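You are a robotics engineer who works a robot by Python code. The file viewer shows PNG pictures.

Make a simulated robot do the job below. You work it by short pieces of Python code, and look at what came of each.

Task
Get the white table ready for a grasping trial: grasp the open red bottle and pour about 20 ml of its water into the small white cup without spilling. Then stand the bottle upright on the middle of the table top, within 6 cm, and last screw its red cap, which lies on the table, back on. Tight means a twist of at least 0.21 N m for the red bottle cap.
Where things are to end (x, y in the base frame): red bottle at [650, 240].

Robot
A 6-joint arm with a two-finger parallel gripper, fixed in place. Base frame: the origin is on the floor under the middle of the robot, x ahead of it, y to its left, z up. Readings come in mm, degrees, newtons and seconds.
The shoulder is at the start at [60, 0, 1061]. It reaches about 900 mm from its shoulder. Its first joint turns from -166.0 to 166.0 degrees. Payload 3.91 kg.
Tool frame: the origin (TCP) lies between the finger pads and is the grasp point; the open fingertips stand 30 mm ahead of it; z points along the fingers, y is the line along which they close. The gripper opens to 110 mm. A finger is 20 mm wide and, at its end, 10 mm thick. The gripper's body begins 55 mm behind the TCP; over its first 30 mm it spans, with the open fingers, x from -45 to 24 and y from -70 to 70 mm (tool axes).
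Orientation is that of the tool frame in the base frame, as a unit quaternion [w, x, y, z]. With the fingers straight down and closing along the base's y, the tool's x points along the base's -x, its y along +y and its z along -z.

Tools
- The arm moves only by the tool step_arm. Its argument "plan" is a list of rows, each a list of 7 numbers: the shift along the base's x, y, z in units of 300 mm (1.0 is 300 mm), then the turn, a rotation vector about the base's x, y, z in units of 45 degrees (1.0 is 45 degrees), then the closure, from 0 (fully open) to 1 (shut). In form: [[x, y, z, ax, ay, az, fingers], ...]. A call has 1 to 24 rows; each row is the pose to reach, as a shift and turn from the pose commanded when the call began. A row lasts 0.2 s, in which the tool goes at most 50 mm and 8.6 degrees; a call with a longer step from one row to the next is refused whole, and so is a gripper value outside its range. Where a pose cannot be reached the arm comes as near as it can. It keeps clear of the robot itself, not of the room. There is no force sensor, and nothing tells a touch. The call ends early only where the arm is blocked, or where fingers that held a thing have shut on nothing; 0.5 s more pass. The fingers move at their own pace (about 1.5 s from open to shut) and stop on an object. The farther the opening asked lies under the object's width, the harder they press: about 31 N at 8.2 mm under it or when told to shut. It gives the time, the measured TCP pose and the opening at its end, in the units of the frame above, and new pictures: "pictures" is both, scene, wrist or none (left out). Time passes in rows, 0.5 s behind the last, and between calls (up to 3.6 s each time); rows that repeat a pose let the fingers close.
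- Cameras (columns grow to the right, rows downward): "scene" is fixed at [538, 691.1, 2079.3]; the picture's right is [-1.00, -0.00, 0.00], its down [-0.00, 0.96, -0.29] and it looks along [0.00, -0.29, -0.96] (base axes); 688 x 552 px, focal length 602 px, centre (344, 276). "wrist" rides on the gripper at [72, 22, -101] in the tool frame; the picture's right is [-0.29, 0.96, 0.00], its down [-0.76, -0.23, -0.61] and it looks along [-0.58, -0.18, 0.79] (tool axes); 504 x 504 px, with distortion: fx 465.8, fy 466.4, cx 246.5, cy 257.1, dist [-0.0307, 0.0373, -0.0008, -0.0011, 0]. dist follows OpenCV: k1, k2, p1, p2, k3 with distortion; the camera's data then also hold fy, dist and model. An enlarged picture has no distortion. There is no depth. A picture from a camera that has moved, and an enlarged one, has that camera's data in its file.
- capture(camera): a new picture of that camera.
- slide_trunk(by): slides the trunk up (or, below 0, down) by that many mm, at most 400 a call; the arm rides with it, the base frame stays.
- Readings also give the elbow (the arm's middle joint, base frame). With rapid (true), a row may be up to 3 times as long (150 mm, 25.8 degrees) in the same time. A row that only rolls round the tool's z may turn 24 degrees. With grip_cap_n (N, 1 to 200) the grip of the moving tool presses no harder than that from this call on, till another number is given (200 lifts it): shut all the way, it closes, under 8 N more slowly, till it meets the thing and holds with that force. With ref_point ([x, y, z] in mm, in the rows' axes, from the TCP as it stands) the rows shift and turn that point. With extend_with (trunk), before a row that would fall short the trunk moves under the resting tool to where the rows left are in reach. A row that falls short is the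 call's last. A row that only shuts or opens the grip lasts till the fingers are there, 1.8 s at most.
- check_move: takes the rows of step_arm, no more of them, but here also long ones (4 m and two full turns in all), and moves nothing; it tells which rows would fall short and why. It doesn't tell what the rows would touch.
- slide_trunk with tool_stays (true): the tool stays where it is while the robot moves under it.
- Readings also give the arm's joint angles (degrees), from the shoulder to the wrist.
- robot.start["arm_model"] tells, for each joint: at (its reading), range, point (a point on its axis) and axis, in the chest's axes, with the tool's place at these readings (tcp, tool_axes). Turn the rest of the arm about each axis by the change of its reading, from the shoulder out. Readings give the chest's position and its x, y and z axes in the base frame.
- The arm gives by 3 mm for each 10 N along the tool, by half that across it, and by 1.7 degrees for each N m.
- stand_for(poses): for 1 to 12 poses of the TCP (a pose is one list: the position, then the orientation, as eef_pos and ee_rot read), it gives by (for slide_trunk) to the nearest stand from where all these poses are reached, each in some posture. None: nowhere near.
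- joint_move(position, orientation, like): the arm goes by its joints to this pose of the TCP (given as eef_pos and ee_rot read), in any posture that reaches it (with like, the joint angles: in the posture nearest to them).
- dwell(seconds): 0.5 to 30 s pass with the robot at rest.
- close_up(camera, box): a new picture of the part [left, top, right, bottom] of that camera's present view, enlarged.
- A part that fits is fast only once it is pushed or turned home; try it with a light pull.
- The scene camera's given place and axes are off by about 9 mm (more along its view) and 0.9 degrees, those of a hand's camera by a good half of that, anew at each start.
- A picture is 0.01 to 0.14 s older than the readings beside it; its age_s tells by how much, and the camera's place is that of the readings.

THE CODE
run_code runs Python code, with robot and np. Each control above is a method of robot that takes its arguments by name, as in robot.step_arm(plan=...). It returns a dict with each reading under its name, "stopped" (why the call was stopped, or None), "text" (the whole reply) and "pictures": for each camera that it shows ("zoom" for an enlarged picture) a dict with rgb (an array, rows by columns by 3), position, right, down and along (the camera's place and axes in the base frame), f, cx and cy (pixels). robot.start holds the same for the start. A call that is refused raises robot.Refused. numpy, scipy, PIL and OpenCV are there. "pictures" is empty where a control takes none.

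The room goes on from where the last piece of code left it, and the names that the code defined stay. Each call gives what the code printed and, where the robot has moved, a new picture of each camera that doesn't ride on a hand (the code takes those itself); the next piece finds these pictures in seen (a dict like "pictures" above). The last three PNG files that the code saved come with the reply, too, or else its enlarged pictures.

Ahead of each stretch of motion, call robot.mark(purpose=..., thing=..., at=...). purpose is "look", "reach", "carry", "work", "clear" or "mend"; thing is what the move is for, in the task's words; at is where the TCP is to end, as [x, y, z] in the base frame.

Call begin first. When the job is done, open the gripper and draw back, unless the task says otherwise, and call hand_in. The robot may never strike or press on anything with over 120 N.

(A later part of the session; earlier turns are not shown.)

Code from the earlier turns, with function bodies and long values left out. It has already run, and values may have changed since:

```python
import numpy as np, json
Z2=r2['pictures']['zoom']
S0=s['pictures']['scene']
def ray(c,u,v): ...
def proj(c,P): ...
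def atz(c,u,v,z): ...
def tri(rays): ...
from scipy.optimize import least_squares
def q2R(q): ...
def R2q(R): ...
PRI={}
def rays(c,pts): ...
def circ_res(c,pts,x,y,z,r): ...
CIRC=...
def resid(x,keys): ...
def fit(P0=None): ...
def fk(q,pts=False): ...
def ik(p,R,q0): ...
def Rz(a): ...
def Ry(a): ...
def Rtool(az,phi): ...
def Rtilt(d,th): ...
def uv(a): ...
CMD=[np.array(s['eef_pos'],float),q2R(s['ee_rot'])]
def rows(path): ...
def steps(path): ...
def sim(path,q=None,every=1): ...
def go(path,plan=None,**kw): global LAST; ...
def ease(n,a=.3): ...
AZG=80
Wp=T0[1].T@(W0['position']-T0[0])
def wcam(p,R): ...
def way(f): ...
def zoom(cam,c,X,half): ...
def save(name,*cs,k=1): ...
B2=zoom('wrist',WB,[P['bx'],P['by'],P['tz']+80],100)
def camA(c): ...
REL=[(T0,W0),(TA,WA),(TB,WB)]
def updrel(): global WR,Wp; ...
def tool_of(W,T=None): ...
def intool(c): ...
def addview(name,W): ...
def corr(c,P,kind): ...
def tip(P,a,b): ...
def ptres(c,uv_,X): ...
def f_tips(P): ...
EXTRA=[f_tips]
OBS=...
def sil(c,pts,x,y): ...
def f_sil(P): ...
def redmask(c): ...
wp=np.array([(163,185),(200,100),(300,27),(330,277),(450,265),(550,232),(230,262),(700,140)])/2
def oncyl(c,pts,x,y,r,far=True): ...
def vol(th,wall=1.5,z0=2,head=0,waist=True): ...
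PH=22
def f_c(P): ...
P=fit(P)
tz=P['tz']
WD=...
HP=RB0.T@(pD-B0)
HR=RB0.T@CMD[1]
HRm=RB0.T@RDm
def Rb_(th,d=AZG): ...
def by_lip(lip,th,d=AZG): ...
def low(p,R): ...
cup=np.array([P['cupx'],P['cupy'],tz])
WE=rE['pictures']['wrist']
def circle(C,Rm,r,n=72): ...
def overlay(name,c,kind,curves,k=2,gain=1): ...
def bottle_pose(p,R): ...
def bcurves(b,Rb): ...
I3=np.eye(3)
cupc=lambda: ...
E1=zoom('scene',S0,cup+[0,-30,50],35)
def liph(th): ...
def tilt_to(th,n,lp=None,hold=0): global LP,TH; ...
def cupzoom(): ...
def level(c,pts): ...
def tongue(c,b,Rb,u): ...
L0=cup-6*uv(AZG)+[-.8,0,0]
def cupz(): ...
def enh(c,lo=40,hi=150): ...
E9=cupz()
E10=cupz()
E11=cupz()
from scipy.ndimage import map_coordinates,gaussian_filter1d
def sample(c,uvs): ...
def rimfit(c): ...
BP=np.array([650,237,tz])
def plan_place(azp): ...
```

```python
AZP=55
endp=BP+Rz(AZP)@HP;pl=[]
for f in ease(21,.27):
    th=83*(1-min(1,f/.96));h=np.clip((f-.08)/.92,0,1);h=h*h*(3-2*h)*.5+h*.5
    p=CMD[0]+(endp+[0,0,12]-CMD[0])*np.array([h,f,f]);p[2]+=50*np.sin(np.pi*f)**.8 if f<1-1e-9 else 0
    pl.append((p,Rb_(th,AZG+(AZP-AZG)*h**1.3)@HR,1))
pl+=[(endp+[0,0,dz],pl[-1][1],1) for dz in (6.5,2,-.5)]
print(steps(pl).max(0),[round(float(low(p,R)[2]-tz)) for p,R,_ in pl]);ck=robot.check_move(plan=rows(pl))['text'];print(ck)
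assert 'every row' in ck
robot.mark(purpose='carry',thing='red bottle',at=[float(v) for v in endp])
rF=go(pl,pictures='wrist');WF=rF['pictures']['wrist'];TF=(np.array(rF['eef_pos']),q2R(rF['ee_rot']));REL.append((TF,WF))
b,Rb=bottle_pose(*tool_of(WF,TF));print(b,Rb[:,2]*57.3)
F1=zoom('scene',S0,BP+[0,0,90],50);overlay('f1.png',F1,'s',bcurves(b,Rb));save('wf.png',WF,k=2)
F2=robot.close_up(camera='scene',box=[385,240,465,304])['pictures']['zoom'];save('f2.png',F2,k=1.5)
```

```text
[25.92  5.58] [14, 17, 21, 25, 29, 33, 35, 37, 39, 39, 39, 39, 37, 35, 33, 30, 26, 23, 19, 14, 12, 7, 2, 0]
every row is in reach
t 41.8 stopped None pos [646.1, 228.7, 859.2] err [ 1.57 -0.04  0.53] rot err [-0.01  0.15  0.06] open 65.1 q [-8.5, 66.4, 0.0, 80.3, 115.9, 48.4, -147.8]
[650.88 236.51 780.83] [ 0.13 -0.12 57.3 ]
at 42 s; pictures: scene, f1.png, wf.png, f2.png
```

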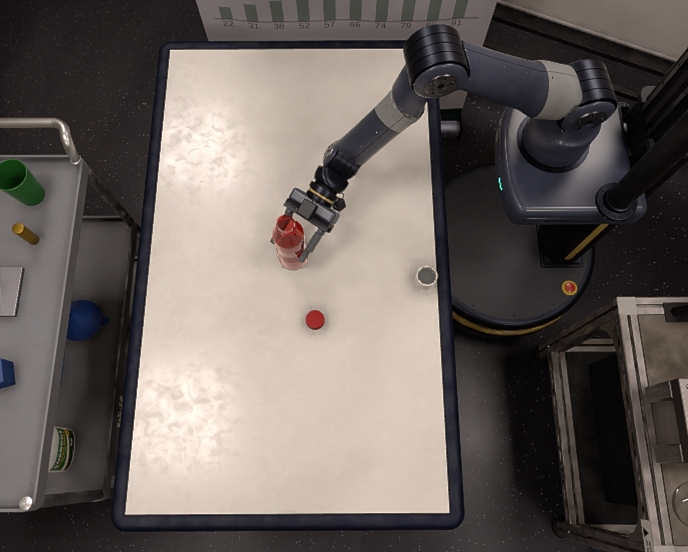

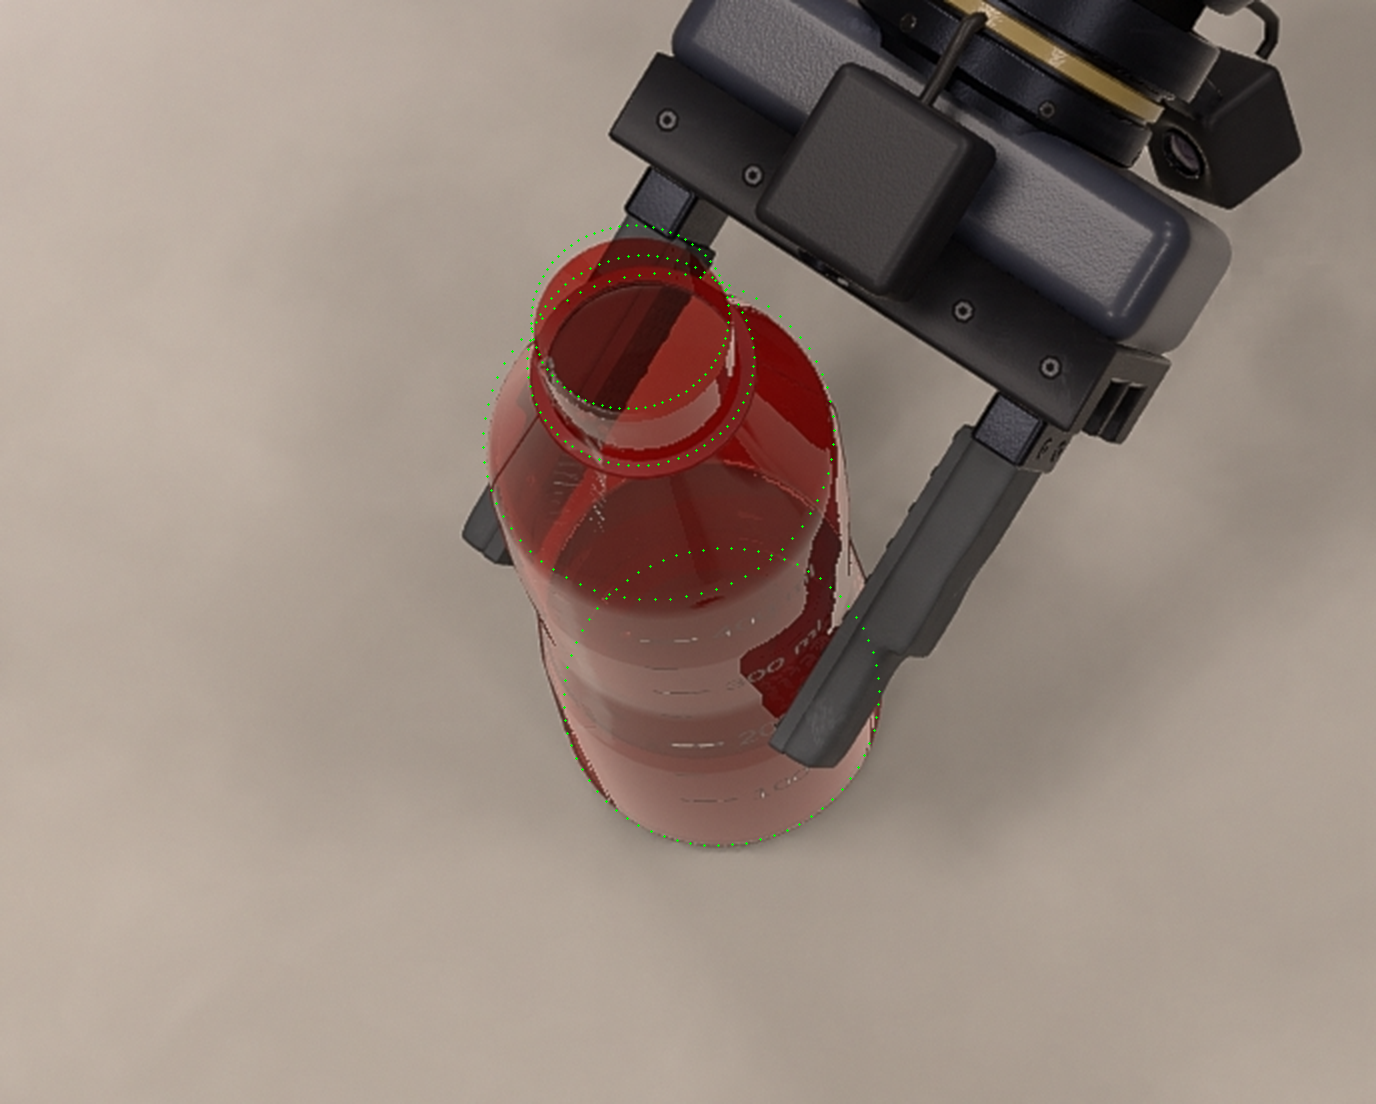

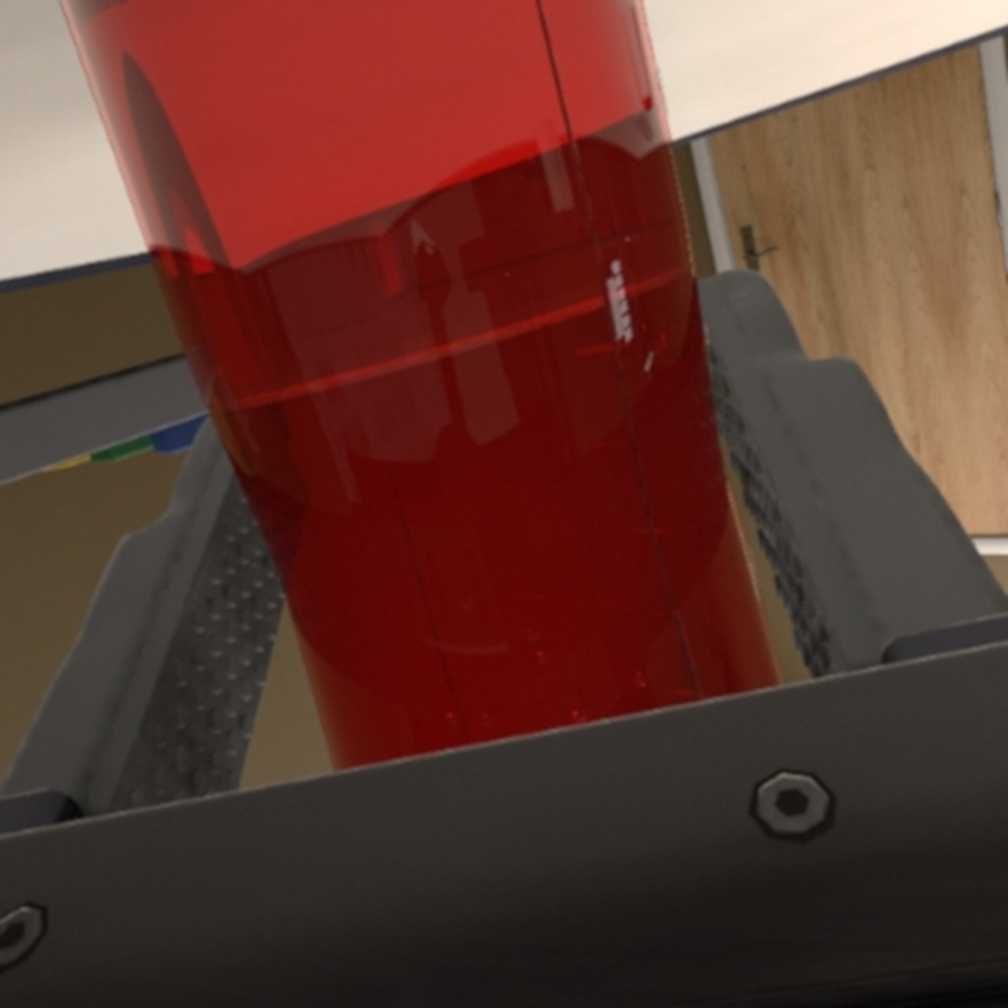

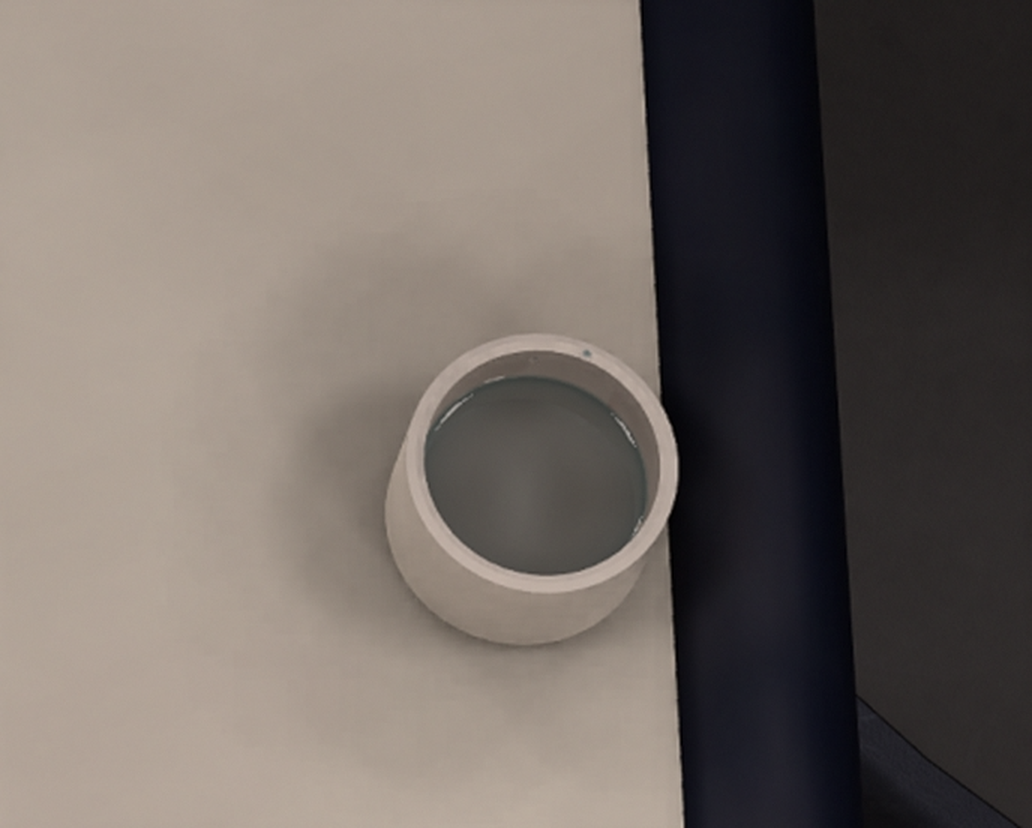

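```python
def bcam(c):
    d=corr(intool(c),P,'w');d.update(position=HP+HRm@d['position'],**{k:HRm@d[k] for k in('right','down','along')});return d
z1=oncyl(bcam(WD),np.array([(400,440),(480,418),(560,393)])/2,0,0,31.4,False)[:,2];z2=oncyl(bcam(WF),np.array([(360,376),(450,347),(550,316)])/2,0,0,31.6,False)[:,2]
print('bottle level',z1,z2,'poured ml',(z1.mean()-z2.mean())*3.185)
pG=CMD[0]-92*uv(AZP)+[0,0,112]
seg=[(CMD[0],CMD[1],.2)]+[(CMD[0]+(pG-CMD[0])*np.array([f,f,f**1.3]),Rtool(AZP+5*f,PH+(40-PH)*f*f),.2) for f in ease(7)]
print(steps(seg).max(0));sim(seg,every=3)
robot.mark(purpose='clear',thing='red bottle',at=[float(v) for v in pG])
rG=go(seg,pictures='wrist');WG=rG['pictures']['wrist'];TG=(np.array(rG['eef_pos']),q2R(rG['ee_rot']));REL.append((TG,WG))
G1=zoom('wrist',WG,BP+[0,0,185],80);G2=zoom('scene',S0,BP+[0,0,100],32);G3=zoom('scene',S0,pG+20*CMD[1][:,2],42)
save('g1.png',G1,k=2);save('g2.png',G2,k=2);save('g3.png',G3,k=2)
```

```text
bottle level [63.99 63.86 63.79] [56.63 56.13 55.93] poured ml 24.3675039768406
[29.1   4.99]
0 [644.53 228.74 858.67] [  -8.73   66.7     0.     80.09  116.25   48.37 -148.  ] 0.0
3 [622.72 197.6  894.17] [  -5.16   59.11    0.     86.11  106.92   48.18 -142.94] 0.0
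6 [595.03 158.06 961.71] [  -2.31   44.41    0.     89.62   77.67   42.93 -117.19] 0.0
7 [591.76 153.38 970.67] [  -2.2    42.62    0.     89.41   72.49   42.83 -112.35] 0.0
t 44.2 stopped None pos [592.2, 151.6, 973.4] err [ 0.44 -1.78  2.73] rot err [-0.1   0.12 -0.06] open 88.3 q [-1.9, 42.3, 0.0, 89.4, 71.9, 43.0, -111.7]
at 44 s; pictures: scene, g1.png, g2.png, g3.png
```

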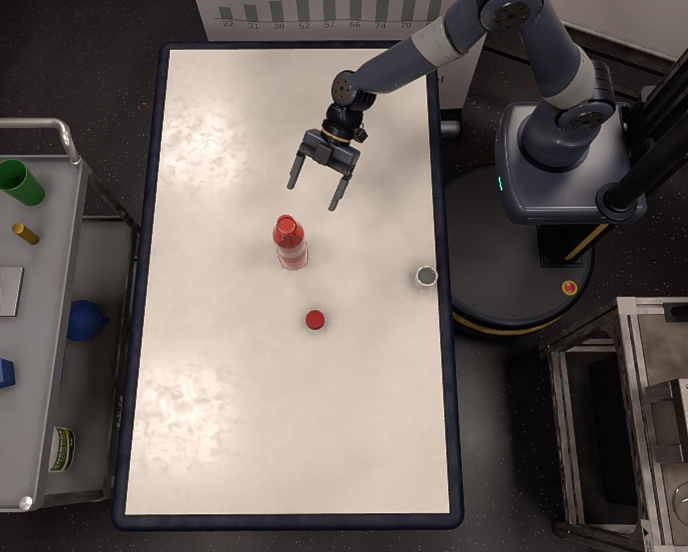

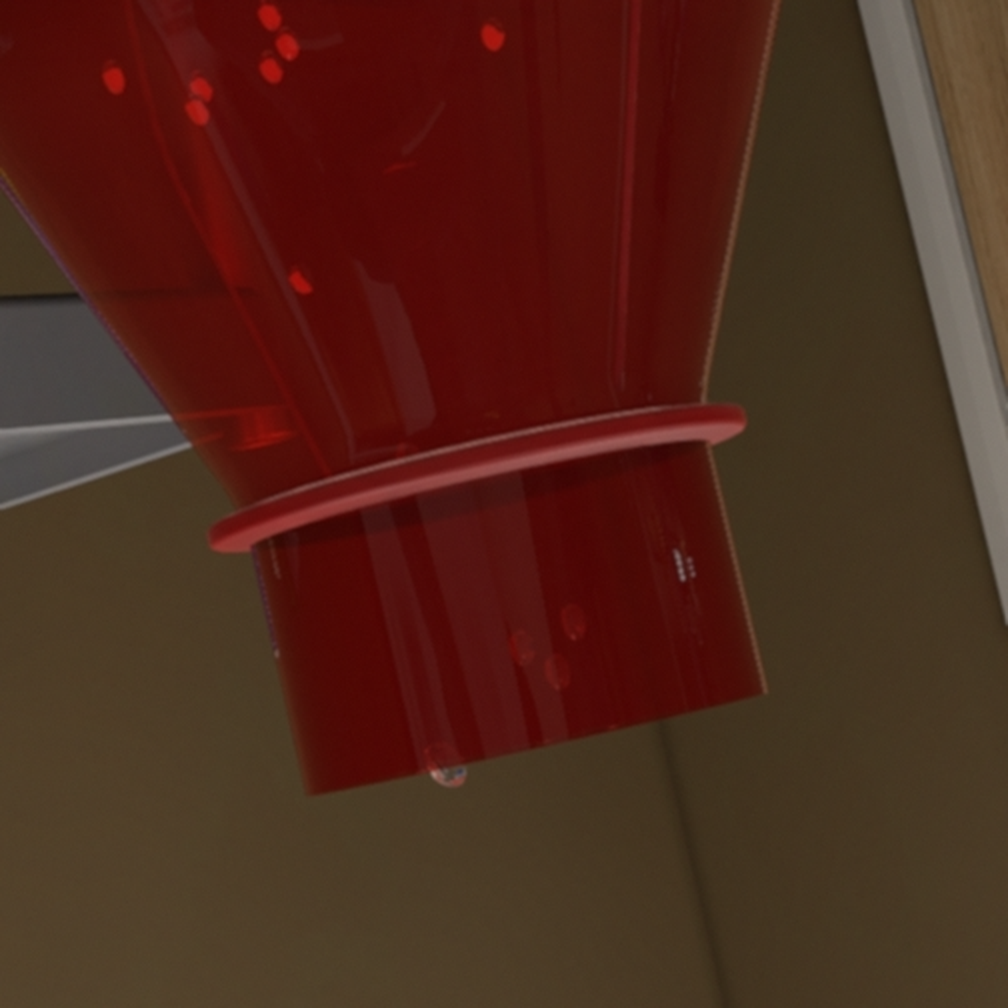

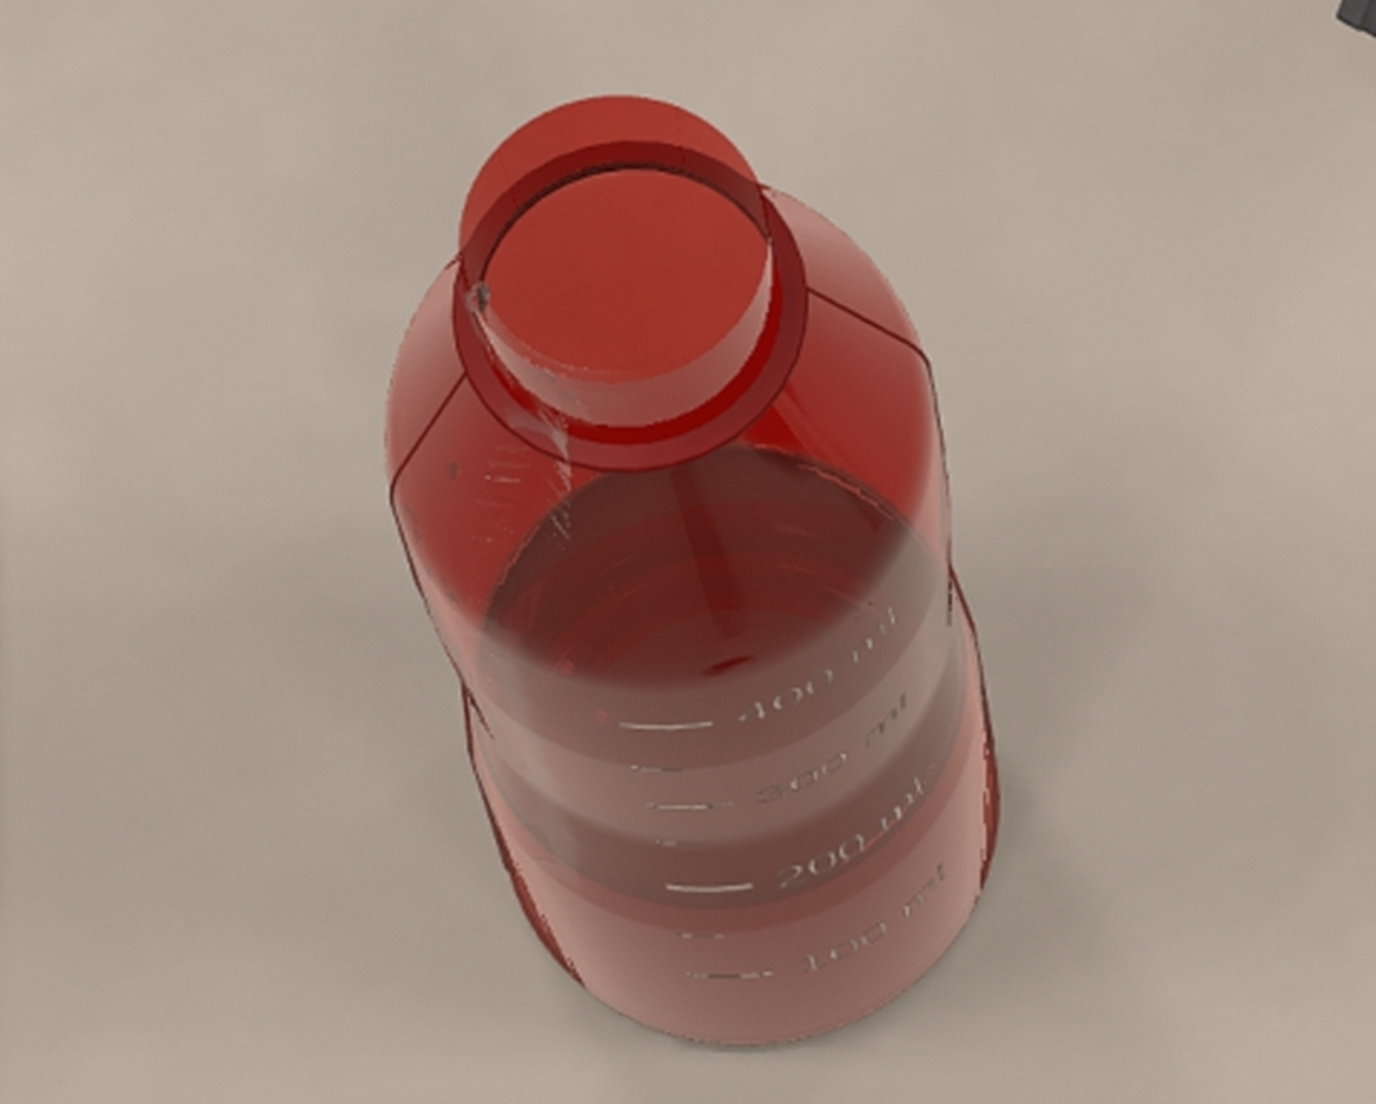

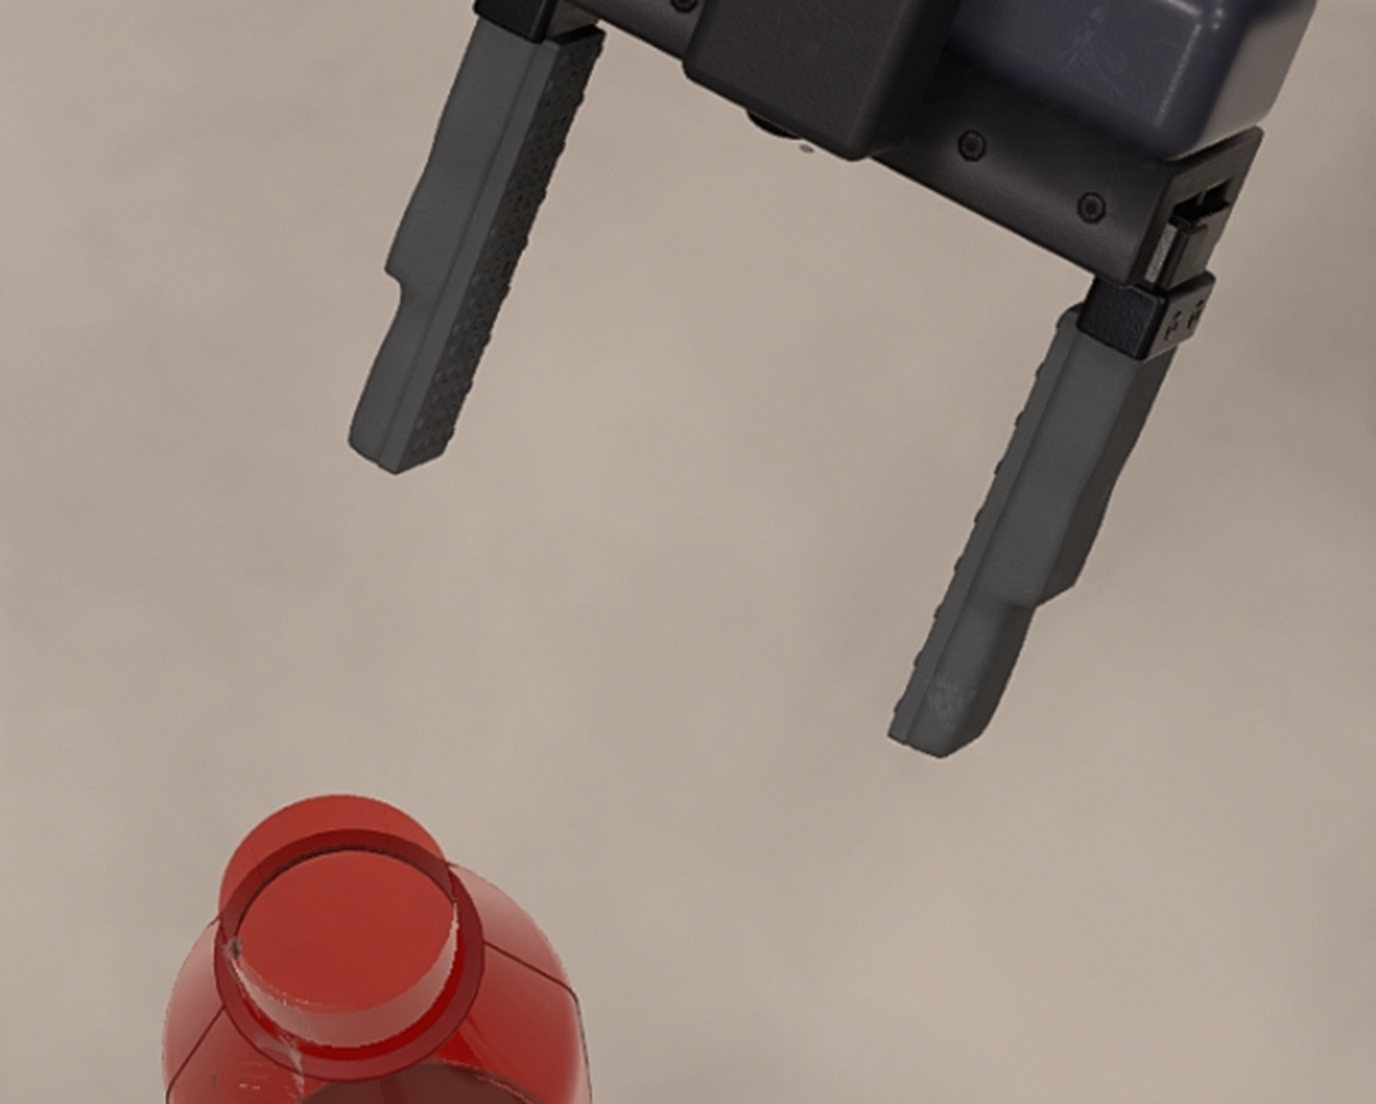

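```python
updrel();addview('vG',WG);print(Wp)
PRI.update(b2x=(650,20),b2y=(237,20))
CIRC['fl2']=lambda P:(P['b2x'],P['b2y'],P['tz']+P['fH'],P['fr']);CIRC['n2']=lambda P:(P['b2x'],P['b2y'],P['tz']+P['bH'],P['nr']);CIRC['base2']=lambda P:(P['b2x'],P['b2y'],P['tz'],P['br'])
OBS+=[(G2,'s','n2',np.array([(617,95),(520,128),(715,130),(460,232),(617,382)])/2,.25),
(G2,'s','fl2',np.array([(630,141),(807,300),(632,470),(453,305)])/2,.3),
(G2,'s','base2',np.array([(755,1046),(640,1020),(900,996)])/2,.5),
(G1,'w','n2',np.array([(350,786),(540,746),(720,704)])/2,.2)]
def f_g(P):
    c=corr(G1,P,'w');R=[]
    r,z=sil(c,np.array([(253,560),(305,790),(713,455),(767,688)])/2,P['b2x'],P['b2y']);R.append((abs(r)-P['nr'])/.15)
    r,z=sil(c,np.array([(208,537),(747,417)])/2,P['b2x'],P['b2y']);R+=[(abs(r)-P['fr'])/.15,(z-P['tz']-P['fH'])/.2]
    p,Rr=tool_of(WG,TG)
    for u,a,b in (((396,474),-1,-1),((443,455),1,-1),((888,738),-1,1)):
        R.append(ptres(corr(G3,P,'s'),np.array(u)/2,p+Rr@(tip(P,a,b)-[0,b*(109.9-88.3)/2,0]))/.8)
    return np.concatenate(R)
EXTRA.append(f_g);P=fit(P);tz=P['tz']
print('tool err',tool_of(WG,TG)[0]-CMD[0],tool_of(WG)[0]-CMD[0])
cap=np.array([P['capx'],P['capy'],tz]);BP=np.array([P['b2x'],P['b2y'],tz])
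def box(x,y,z,n=5):return np.array([(a,b,c) for a in np.linspace(*x,n) for b in np.linspace(*y,2*n) for c in np.linspace(*z,n)])
def body(gv):
    h=55*(1-gv);return np.vstack([box((-10,10),(h,h+16),(-55,30)),box((-10,10),(-h-16,-h),(-55,30)),box((-26,26),(-70,70),(-115,-55)),box((-62,-20),(-20,20),(-100,-55)),box((-50,50),(-50,50),(-250,-110)),box((45,115),(0,55),(-145,-85))])
def clear(p,R,gv):
    X=p+body(gv)@R.T-BP;r=np.linalg.norm(X[:,:2],axis=1);return np.min(np.hypot(np.maximum(r-np.interp(X[:,2],[147,183],[33,21]),0),np.maximum(X[:,2]-205,0)))
from scipy.interpolate import CubicSpline
pH=cap+[0,0,90]
sp=CubicSpline([0,.33,.68,1],[CMD[0],[535,235,985],[555,360,950],pH])
seg=[(sp(f),Rtool(60+25*f,40+50*min(1,f/.85)),.2+.18*f) for f in ease(15)]
print(steps(seg).max(0),[round(float(clear(*a))) for a in seg],clear(cap+[0,0,33],seg[-1][1],.38));sim(seg,every=3)
a=np.hstack([enh(WD,0,140)[120:380,240:380],enh(WF,0,140)[120:380,240:380],enh(WE,0,160)[120:380,240:380]]);save('cmp.png',a,k=3.5)
```

```text
[  71.97   22.27 -101.16]
chi2 118.89365335719918 154
sx=-0.18±1.47, sy=3.20±1.26, sz=-19.39±1.01, sa=0.77±0.06, sb=0.18±0.07, sc=0.42±0.05, wx=-0.24±0.33, wy=-2.73±0.40, wz=5.17±0.56, wa=-0.49±0.11, wb=0.38±0.10, wc=-0.29±0.06, tz=781.87±1.16, tw=330.59±0.42, tl=562.82±0.68, tx=652.12±0.53, ty=228.87±0.73, tyaw=-0.04±0.06, cupx=349.16±0.35, cupy=295.87±0.48, cupr=23.34±0.09, cupri=20.37±0.09, cuph=33.63±0.32, bx=511.72±0.29, by=614.91±0.43, br=33.15±0.12, bH=201.71±0.97, nr=17.88±0.06, nri=17.00±20.00, bS=141.88±1.67, capx=598.76±0.39, capy=389.86±0.50, capr=21.01±0.13, caph=18.11±0.43, v0x=0.29±0.53, v0y=-0.09±0.53, v0z=0.25±0.51, v0a=0.06±0.06, v0b=0.04±0.06, v0c=-0.10±0.06, vAx=0.18±0.51, vAy=0.28±0.49, vAz=-0.65±0.46, vAa=-0.11±0.06, vAb=0.03±0.06, vAc=0.02±0.06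, vBx=-0.76±0.38, vBy=-0.45±0.45, vBz=0.02±0.49, vBa=0.02±0.07, vBb=-0.06±0.07, vBc=0.01±0.07, fx=9.65±0.13, fy=55.71±0.18, fz=29.51±0.45, fH=180.97±0.98, fr=20.88±0.07, vCx=-0.81±0.36, vCy=0.21±0.58, vCz=0.09±0.49, vCa=-0.01±0.08, vCb=-0.04±0.08, vCc=0.04±0.07, vGx=0.30±0.42, vGy=-0.10±0.43, vGz=0.49±0.51, vGa=0.02±0.07, vGb=0.02±0.07, vGc=-0.02±0.08, b2x=650.80±0.39, b2y=236.23±0.51
tool err [ 0.61 -1.85  2.45] [ 0.79 -1.92  2.16]
[33.38  5.45] [56, 55, 50, 40, 33, 36, 43, 46, 52, 70, 87, 75, 64, 54, 50] 40.33738937822076
0 [586.76 154.63 972.35] [  -2.54   41.82    0.     89.95   70.96   42.61 -111.09] 0.0
3 [545.35 192.87 984.9 ] [-10.28  36.06   0.    91.14  50.6   40.65 -90.95] 0.0
6 [535.64 283.93 978.13] [-24.8   41.09   0.    77.85  22.78  47.19 -60.28] 0.0
9 [559.47 369.39 943.57] [-34.7   57.63   0.    50.92   5.94  65.79 -45.38] 0.0
12 [591.36 395.49 888.7 ] [-36.66  73.45   0.    28.77  -0.    77.79 -46.97] 0.0
14 [598.76 389.86 871.87] [-35.89  75.39   0.    27.75  -0.    76.87 -49.14] 0.0
at 44 s; pictures: cmp.png
```

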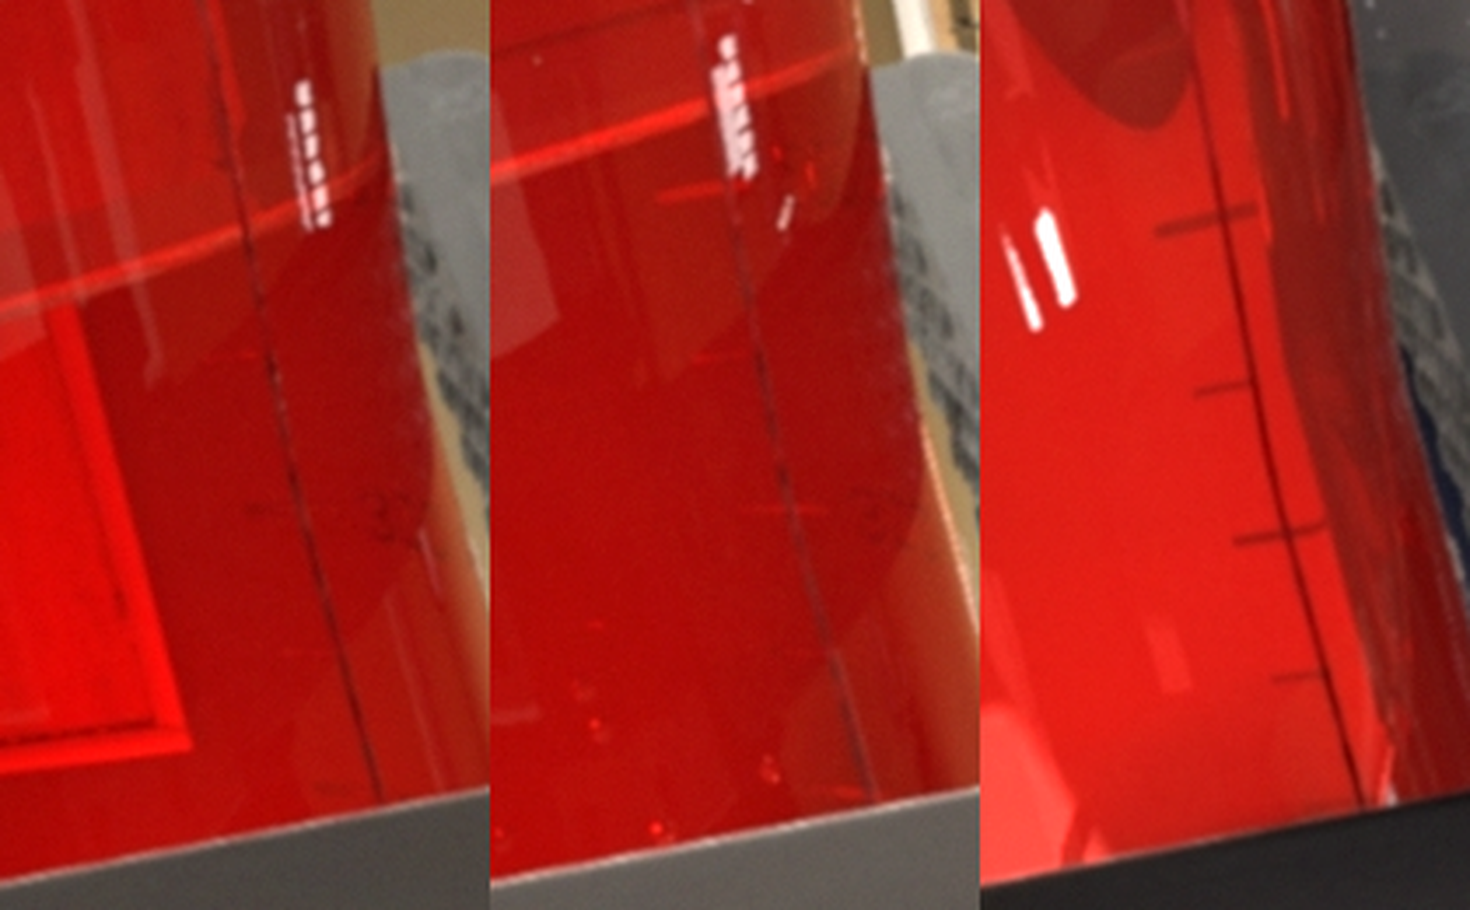

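```python
rr=least_squares(lambda x:circ_res(corr(G2,P,'s'),np.array([(760,445),(860,488),(560,516),(490,610),(715,908),(600,872),(850,868)])/2,P['b2x'],P['b2y'],x[0],x[1]),[840,31]);print('water z now',rr.x,rr.fun)
rr=least_squares(lambda x:circ_res(corr(B2,P,'w'),wp,P['bx'],P['by'],x[0],x[1]),[846,30]);print('water z before',rr.x)
robot.mark(purpose='reach',thing='red bottle cap',at=[float(v) for v in cap+[0,0,34]])
rH=go(seg,pictures='wrist');WH=rH['pictures']['wrist'];TH_=(np.array(rH['eef_pos']),q2R(rH['ee_rot']));REL.append((TH_,WH))
H1=zoom('wrist',WH,cap+[0,0,9],75);H2=zoom('scene',S0,cap+[0,0,40],40)
overlay('h1.png',H1,'w',[circle(cap,I3,P['capr']),circle(cap+[0,0,P['caph']],I3,P['capr'])]);save('wh.png',WH,k=2);save('h2.png',H2,k=2)
print('tool err',tool_of(WH,TH_)[0]-CMD[0])
```

```text
water z now [836.14  31.41] [ 0.89  0.13 -0.76 -0.21  0.41 -0.78  0.35]
water z before [844.77  31.58]
t 48.1 stopped None pos [601.1, 390.1, 872.2] err [2.34 0.24 0.33] rot err [ 0.01  0.16 -0.35] open 69.3 q [-35.7, 75.2, 0.0, 27.8, 0.0, 77.1, -49.0]
tool err [ 2.   -0.11  0.67]
at 48 s; pictures: scene, h1.png, wh.png, h2.png
```

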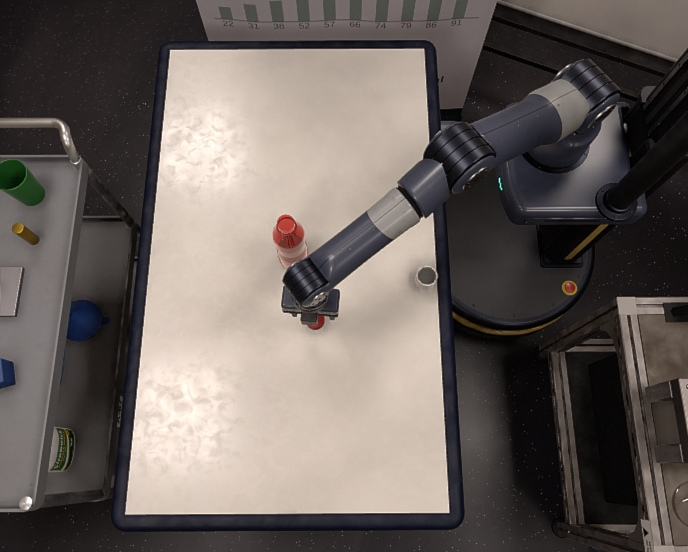

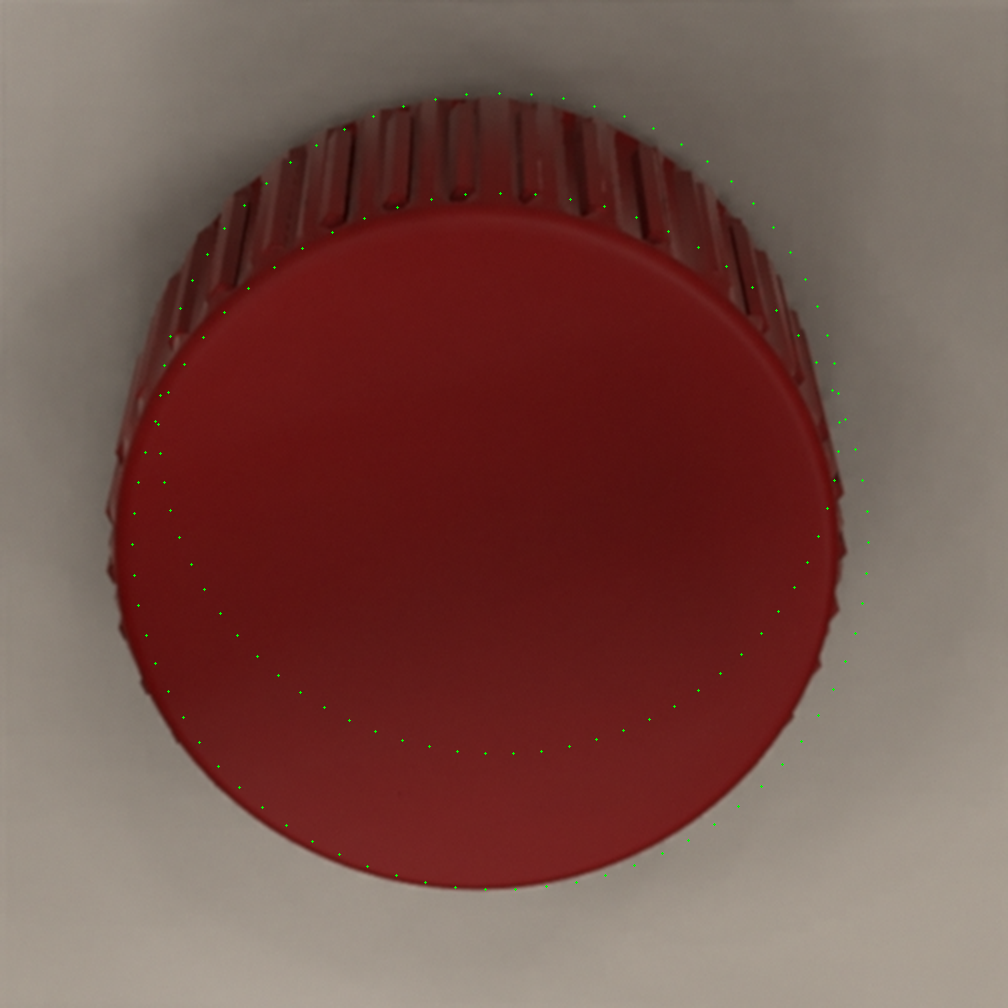

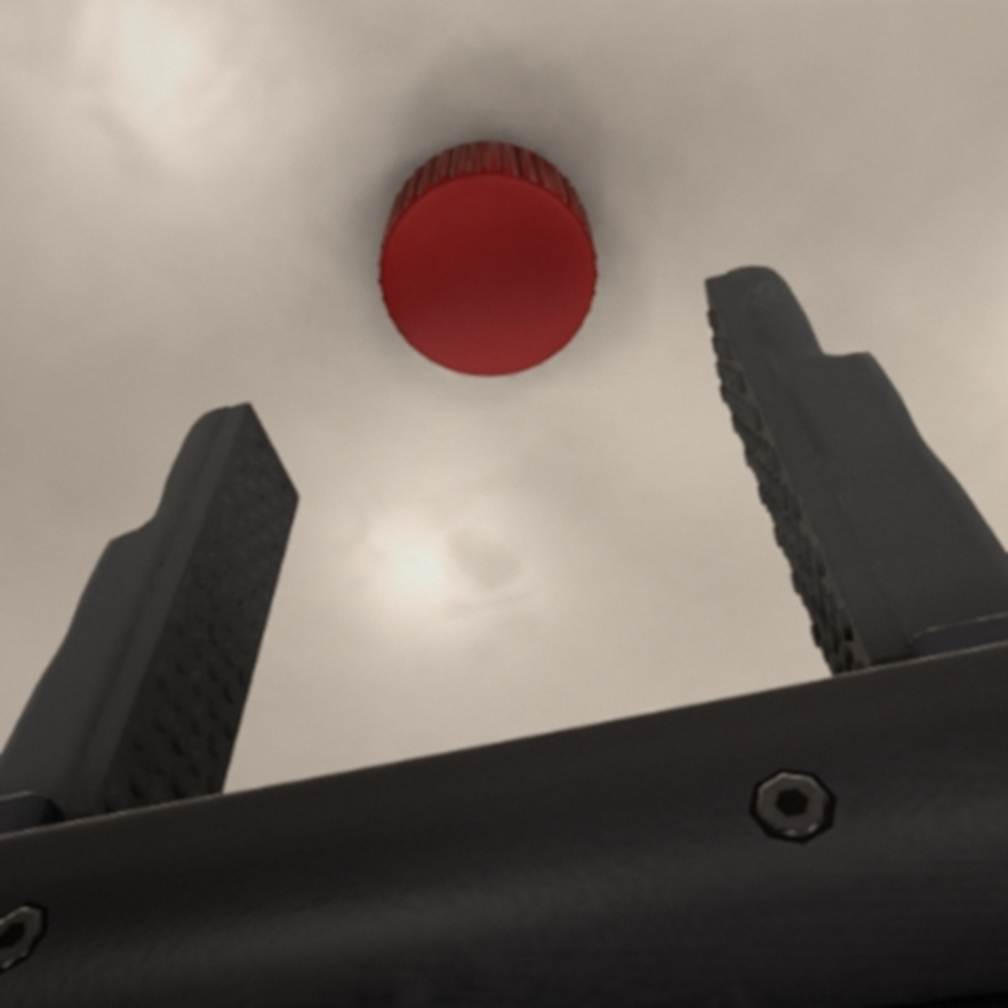

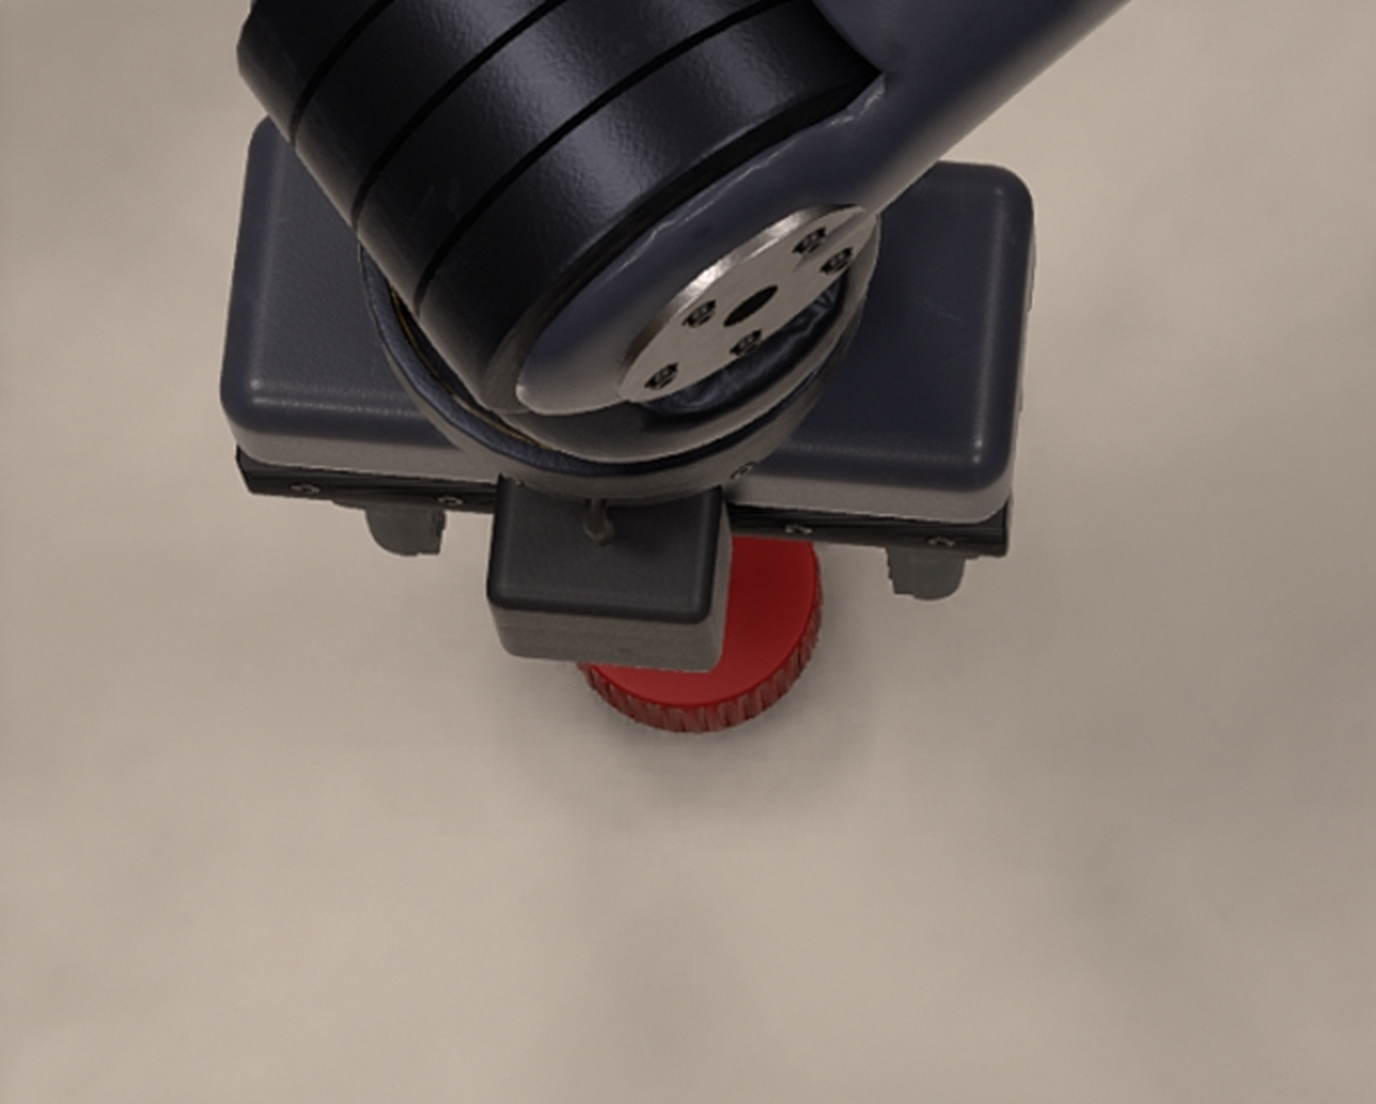

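```python
updrel();addview('vH',WH);print(WH['position'],H1['position'])
CIRC['cap_top2']=lambda P:(P['capx'],P['capy'],P['tz']+P['caph']-.5,P['capr']-.3)
OBS+=[(H1,'w','cap_top2',np.array([(478,890),(114,545),(838,530),(200,768),(740,780),(330,860),(620,862)])/2,.2),
(H1,'w','cap_base',np.array([(480,98),(340,128),(620,126)])/2,.25)]
def f_h(P):
    return np.concatenate([ptres(corr(intool(WH),P,'w'),np.array(u)/2,tip(P,a,b)-[0,b*(109.9-69.3)/2,0])/.35 for u,a,b in (((249,402),1,-1),((299,497),-1,-1),((705,279),1,1))])
EXTRA.append(f_h);P=fit(P);tz=P['tz'];cap=np.array([P['capx'],P['capy'],tz]);BP=np.array([P['b2x'],P['b2y'],tz])
def tool_fit(W):
    c=corr(W,P,'w');t=corr(intool(W),P,'w');R=camA(c)@camA(t).T;return c['position']-R@t['position'],R
pt,Rt=tool_fit(WH);print('tool fit err',pt-CMD[0],'cap in tool',Rt.T@(cap-pt))
e=(pt-CMD[0])*.8
gp=cap+[0,0,33]-e
seg=[(CMD[0]+(gp-CMD[0])*f,CMD[1],.38+.08*f) for f in ease(5,.45)]+[(gp,CMD[1],1)]
robot.mark(purpose='reach',thing='red bottle cap',at=[float(v) for v in gp])
rI=go(seg,pictures='wrist',grip_cap_n=200);WI=rI['pictures']['wrist'];TI=(np.array(rI['eef_pos']),q2R(rI['ee_rot']));REL.append((TI,WI))
I1=zoom('wrist',WI,cap+[0,0,9],110)
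overlay('h1.png',I1,'w',[circle(cap,I3,P['capr']),circle(cap+[0,0,P['caph']],I3,P['capr'])]);print(tool_of(WI,TI)[0]-CMD[0])
```

```text
[571.8 320.1 974.3] [571.8 320.1 974.3]
chi2 124.48624296158769 170
sx=0.17±1.45, sy=3.27±1.25, sz=-19.67±0.99, sa=0.77±0.06, sb=0.15±0.07, sc=0.42±0.05, wx=-0.23±0.30, wy=-2.81±0.36, wz=5.23±0.55, wa=-0.52±0.10, wb=0.38±0.09, wc=-0.29±0.06, tz=781.99±0.97, tw=330.66±0.39, tl=562.91±0.62, tx=652.41±0.50, ty=228.89±0.63, tyaw=-0.03±0.05, cupx=349.38±0.32, cupy=295.89±0.39, cupr=23.34±0.09, cupri=20.37±0.09, cuph=33.60±0.31, bx=511.84±0.28, by=614.98±0.39, br=33.15±0.12, bH=201.67±0.82, nr=17.89±0.06, nri=17.00±20.00, bS=141.83±1.57, capx=599.09±0.34, capy=389.90±0.39, capr=21.04±0.11, caph=18.20±0.39, v0x=0.29±0.53, v0y=-0.08±0.53, v0z=0.24±0.50, v0a=0.06±0.06, v0b=0.04±0.06, v0c=-0.11±0.06, vAx=0.18±0.50, vAy=0.30±0.48, vAz=-0.68±0.45, vAa=-0.12±0.06, vAb=0.03±0.06, vAc=0.01±0.06, vBx=-0.84±0.38, vBy=-0.40±0.44, vBz=0.02±0.49, vBa=0.02±0.07, vBb=-0.06±0.07, vBc=0.01±0.07, fx=9.65±0.12, fy=55.75±0.17, fz=29.56±0.42, fH=180.93±0.83, fr=20.89±0.06, vCx=-0.92±0.35, vCy=0.24±0.58, vCz=0.10±0.49, vCa=-0.01±0.08, vCb=-0.05±0.08, vCc=0.04±0.07, vGx=0.18±0.41, vGy=-0.04±0.43, vGz=0.50±0.51, vGa=0.02±0.07, vGb=0.01±0.07, vGc=-0.02±0.08, b2x=651.00±0.37, b2y=236.24±0.45, vHx=0.88±0.37, vHy=-0.19±0.48, vHz=0.07±0.54, vHa=0.01±0.08, vHb=0.05±0.08, vHc=0.01±0.08
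tool fit err [ 0.74 -0.16  0.79] cap in tool [-0.43  0.23 90.67]
t 50.4 stopped None pos [598.0, 389.2, 814.4] err [-0.5  -0.83  0.04] rot err [-0.07  0.25  0.22] open 40.4 q [-35.8, 79.9, 0.0, 28.3, 0.1, 72.0, -49.4]
[-0.39 -1.06  0.68]
at 50 s; pictures: scene, h1.png
```

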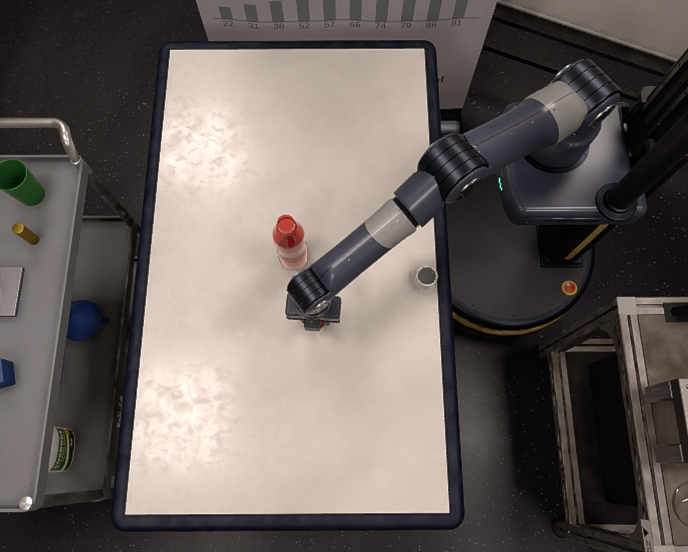

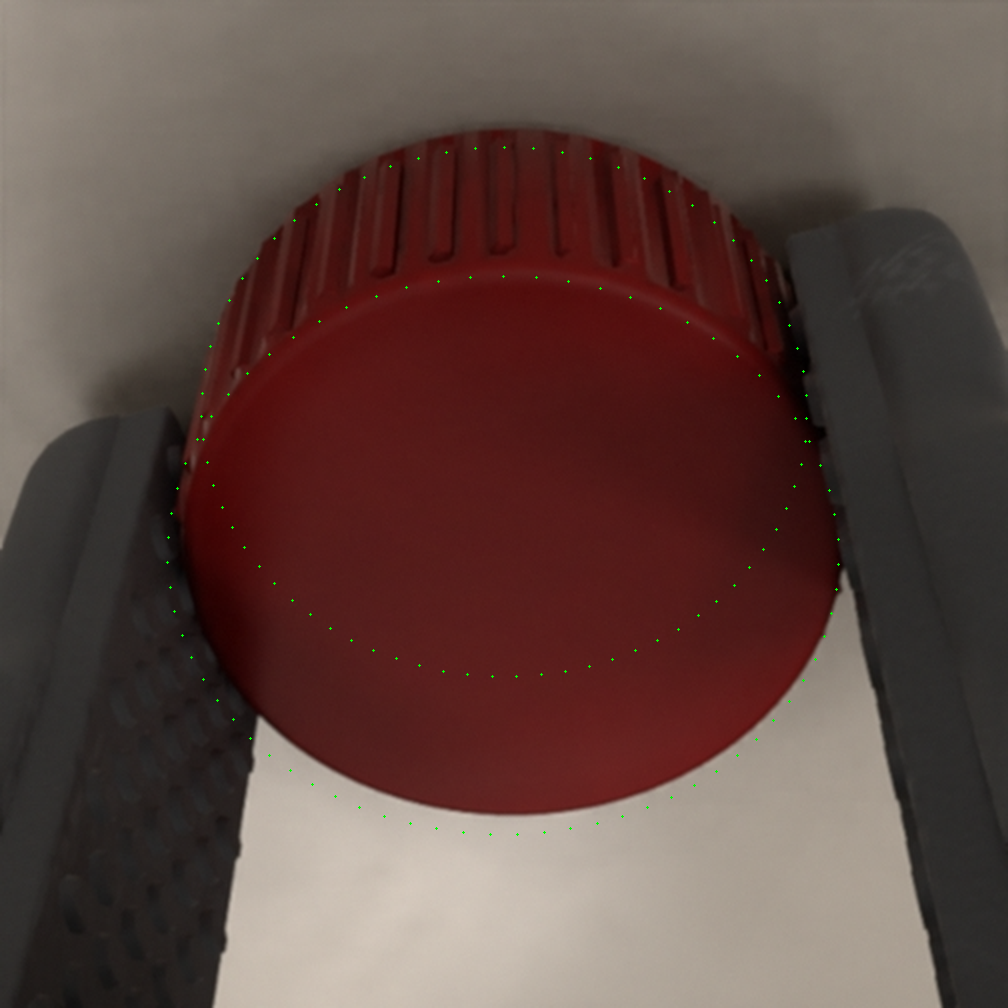

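```python
updrel()
ct=corr(intool(I1),P,'w')
top=np.array([(515,815),(183,555),(838,590),(270,726),(740,735),(380,791),(640,794)])/2;bas=np.array([(510,129),(380,156),(640,153)])/2
rr=least_squares(lambda x:np.r_[circ_res(ct,top,x[0],x[1],x[2]-P['caph']+.5,P['capr']-.3),circ_res(ct,bas,x[0],x[1],x[2],P['capr']),.1*(x[2]-33.3)],[0,0,33]);CT=rr.x;print('cap base in tool',CT,rr.fun)
NZ=tz+P['bH'];AZ0=187
R0=Rtool(AZ0,90);pJ=np.array([BP[0],BP[1],NZ+12])-R0@CT
p0=CMD[0].copy();seg=[]
def bez(pts,f):
    pts=[np.array(a,float) for a in pts]
    while len(pts)>1:pts=[a+(b-a)*f for a,b in zip(pts,pts[1:])]
    return pts[0]
for f in ease(17,.22):
    seg.append((bez([p0,p0+[0,0,150],[p0[0]+10,p0[1]-15,pJ[2]+45],pJ],f),Rtool(85+(AZ0-85)*f,90),1))
print(steps(seg).max(0),[round(float(clear(p,R,.63))) for p,R,_ in seg]);sim(seg,every=4)
ck=robot.check_move(plan=rows(seg))['text'];print(ck)
for p,R,_ in seg[-7:]:print(p+R@CT-[BP[0],BP[1],NZ])
```

```text
cap base in tool [-0.18  0.04 33.43] [ 0.09 -0.11 -0.01  0.03 -0.19  0.04  0.08  0.02 -0.01  0.05  0.01]
[28.12  7.14] [38, 31, 29, 25, 28, 45, 65, 84, 85, 70, 54, 38, 25, 22, 18, 14, 12]
0 [598.5  390.02 821.17] [-35.91  79.92   0.    27.42  -0.    72.67 -50.66] 0.0
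4 [600.86 385.23 919.97] [-35.46  71.7    0.    26.82  -0.    81.49 -75.75] 0.0
8 [ 610.65  360.25 1003.39] [ -33.19   66.45    0.     22.9    -0.     90.66 -106.59] 0.0
12 [ 630.87  300.75 1038.94] [ -27.77   62.27    0.     24.95   -0.     92.79 -140.57] 0.0
16 [ 651.17  236.3  1029.08] [ -21.78   60.25    0.     30.47   -0.     89.29 -165.25] 0.0
every row is in reach
[-31.91  99.51  11.01]
[-26.51  83.42  18.28]
[-20.31  64.5   21.86]
[-13.37  42.84  21.53]
[-6.65 21.48 17.97]
[-1.75  5.67 13.77]
[ 0.  0. 12.]
at 50 s; pictures: scene
```

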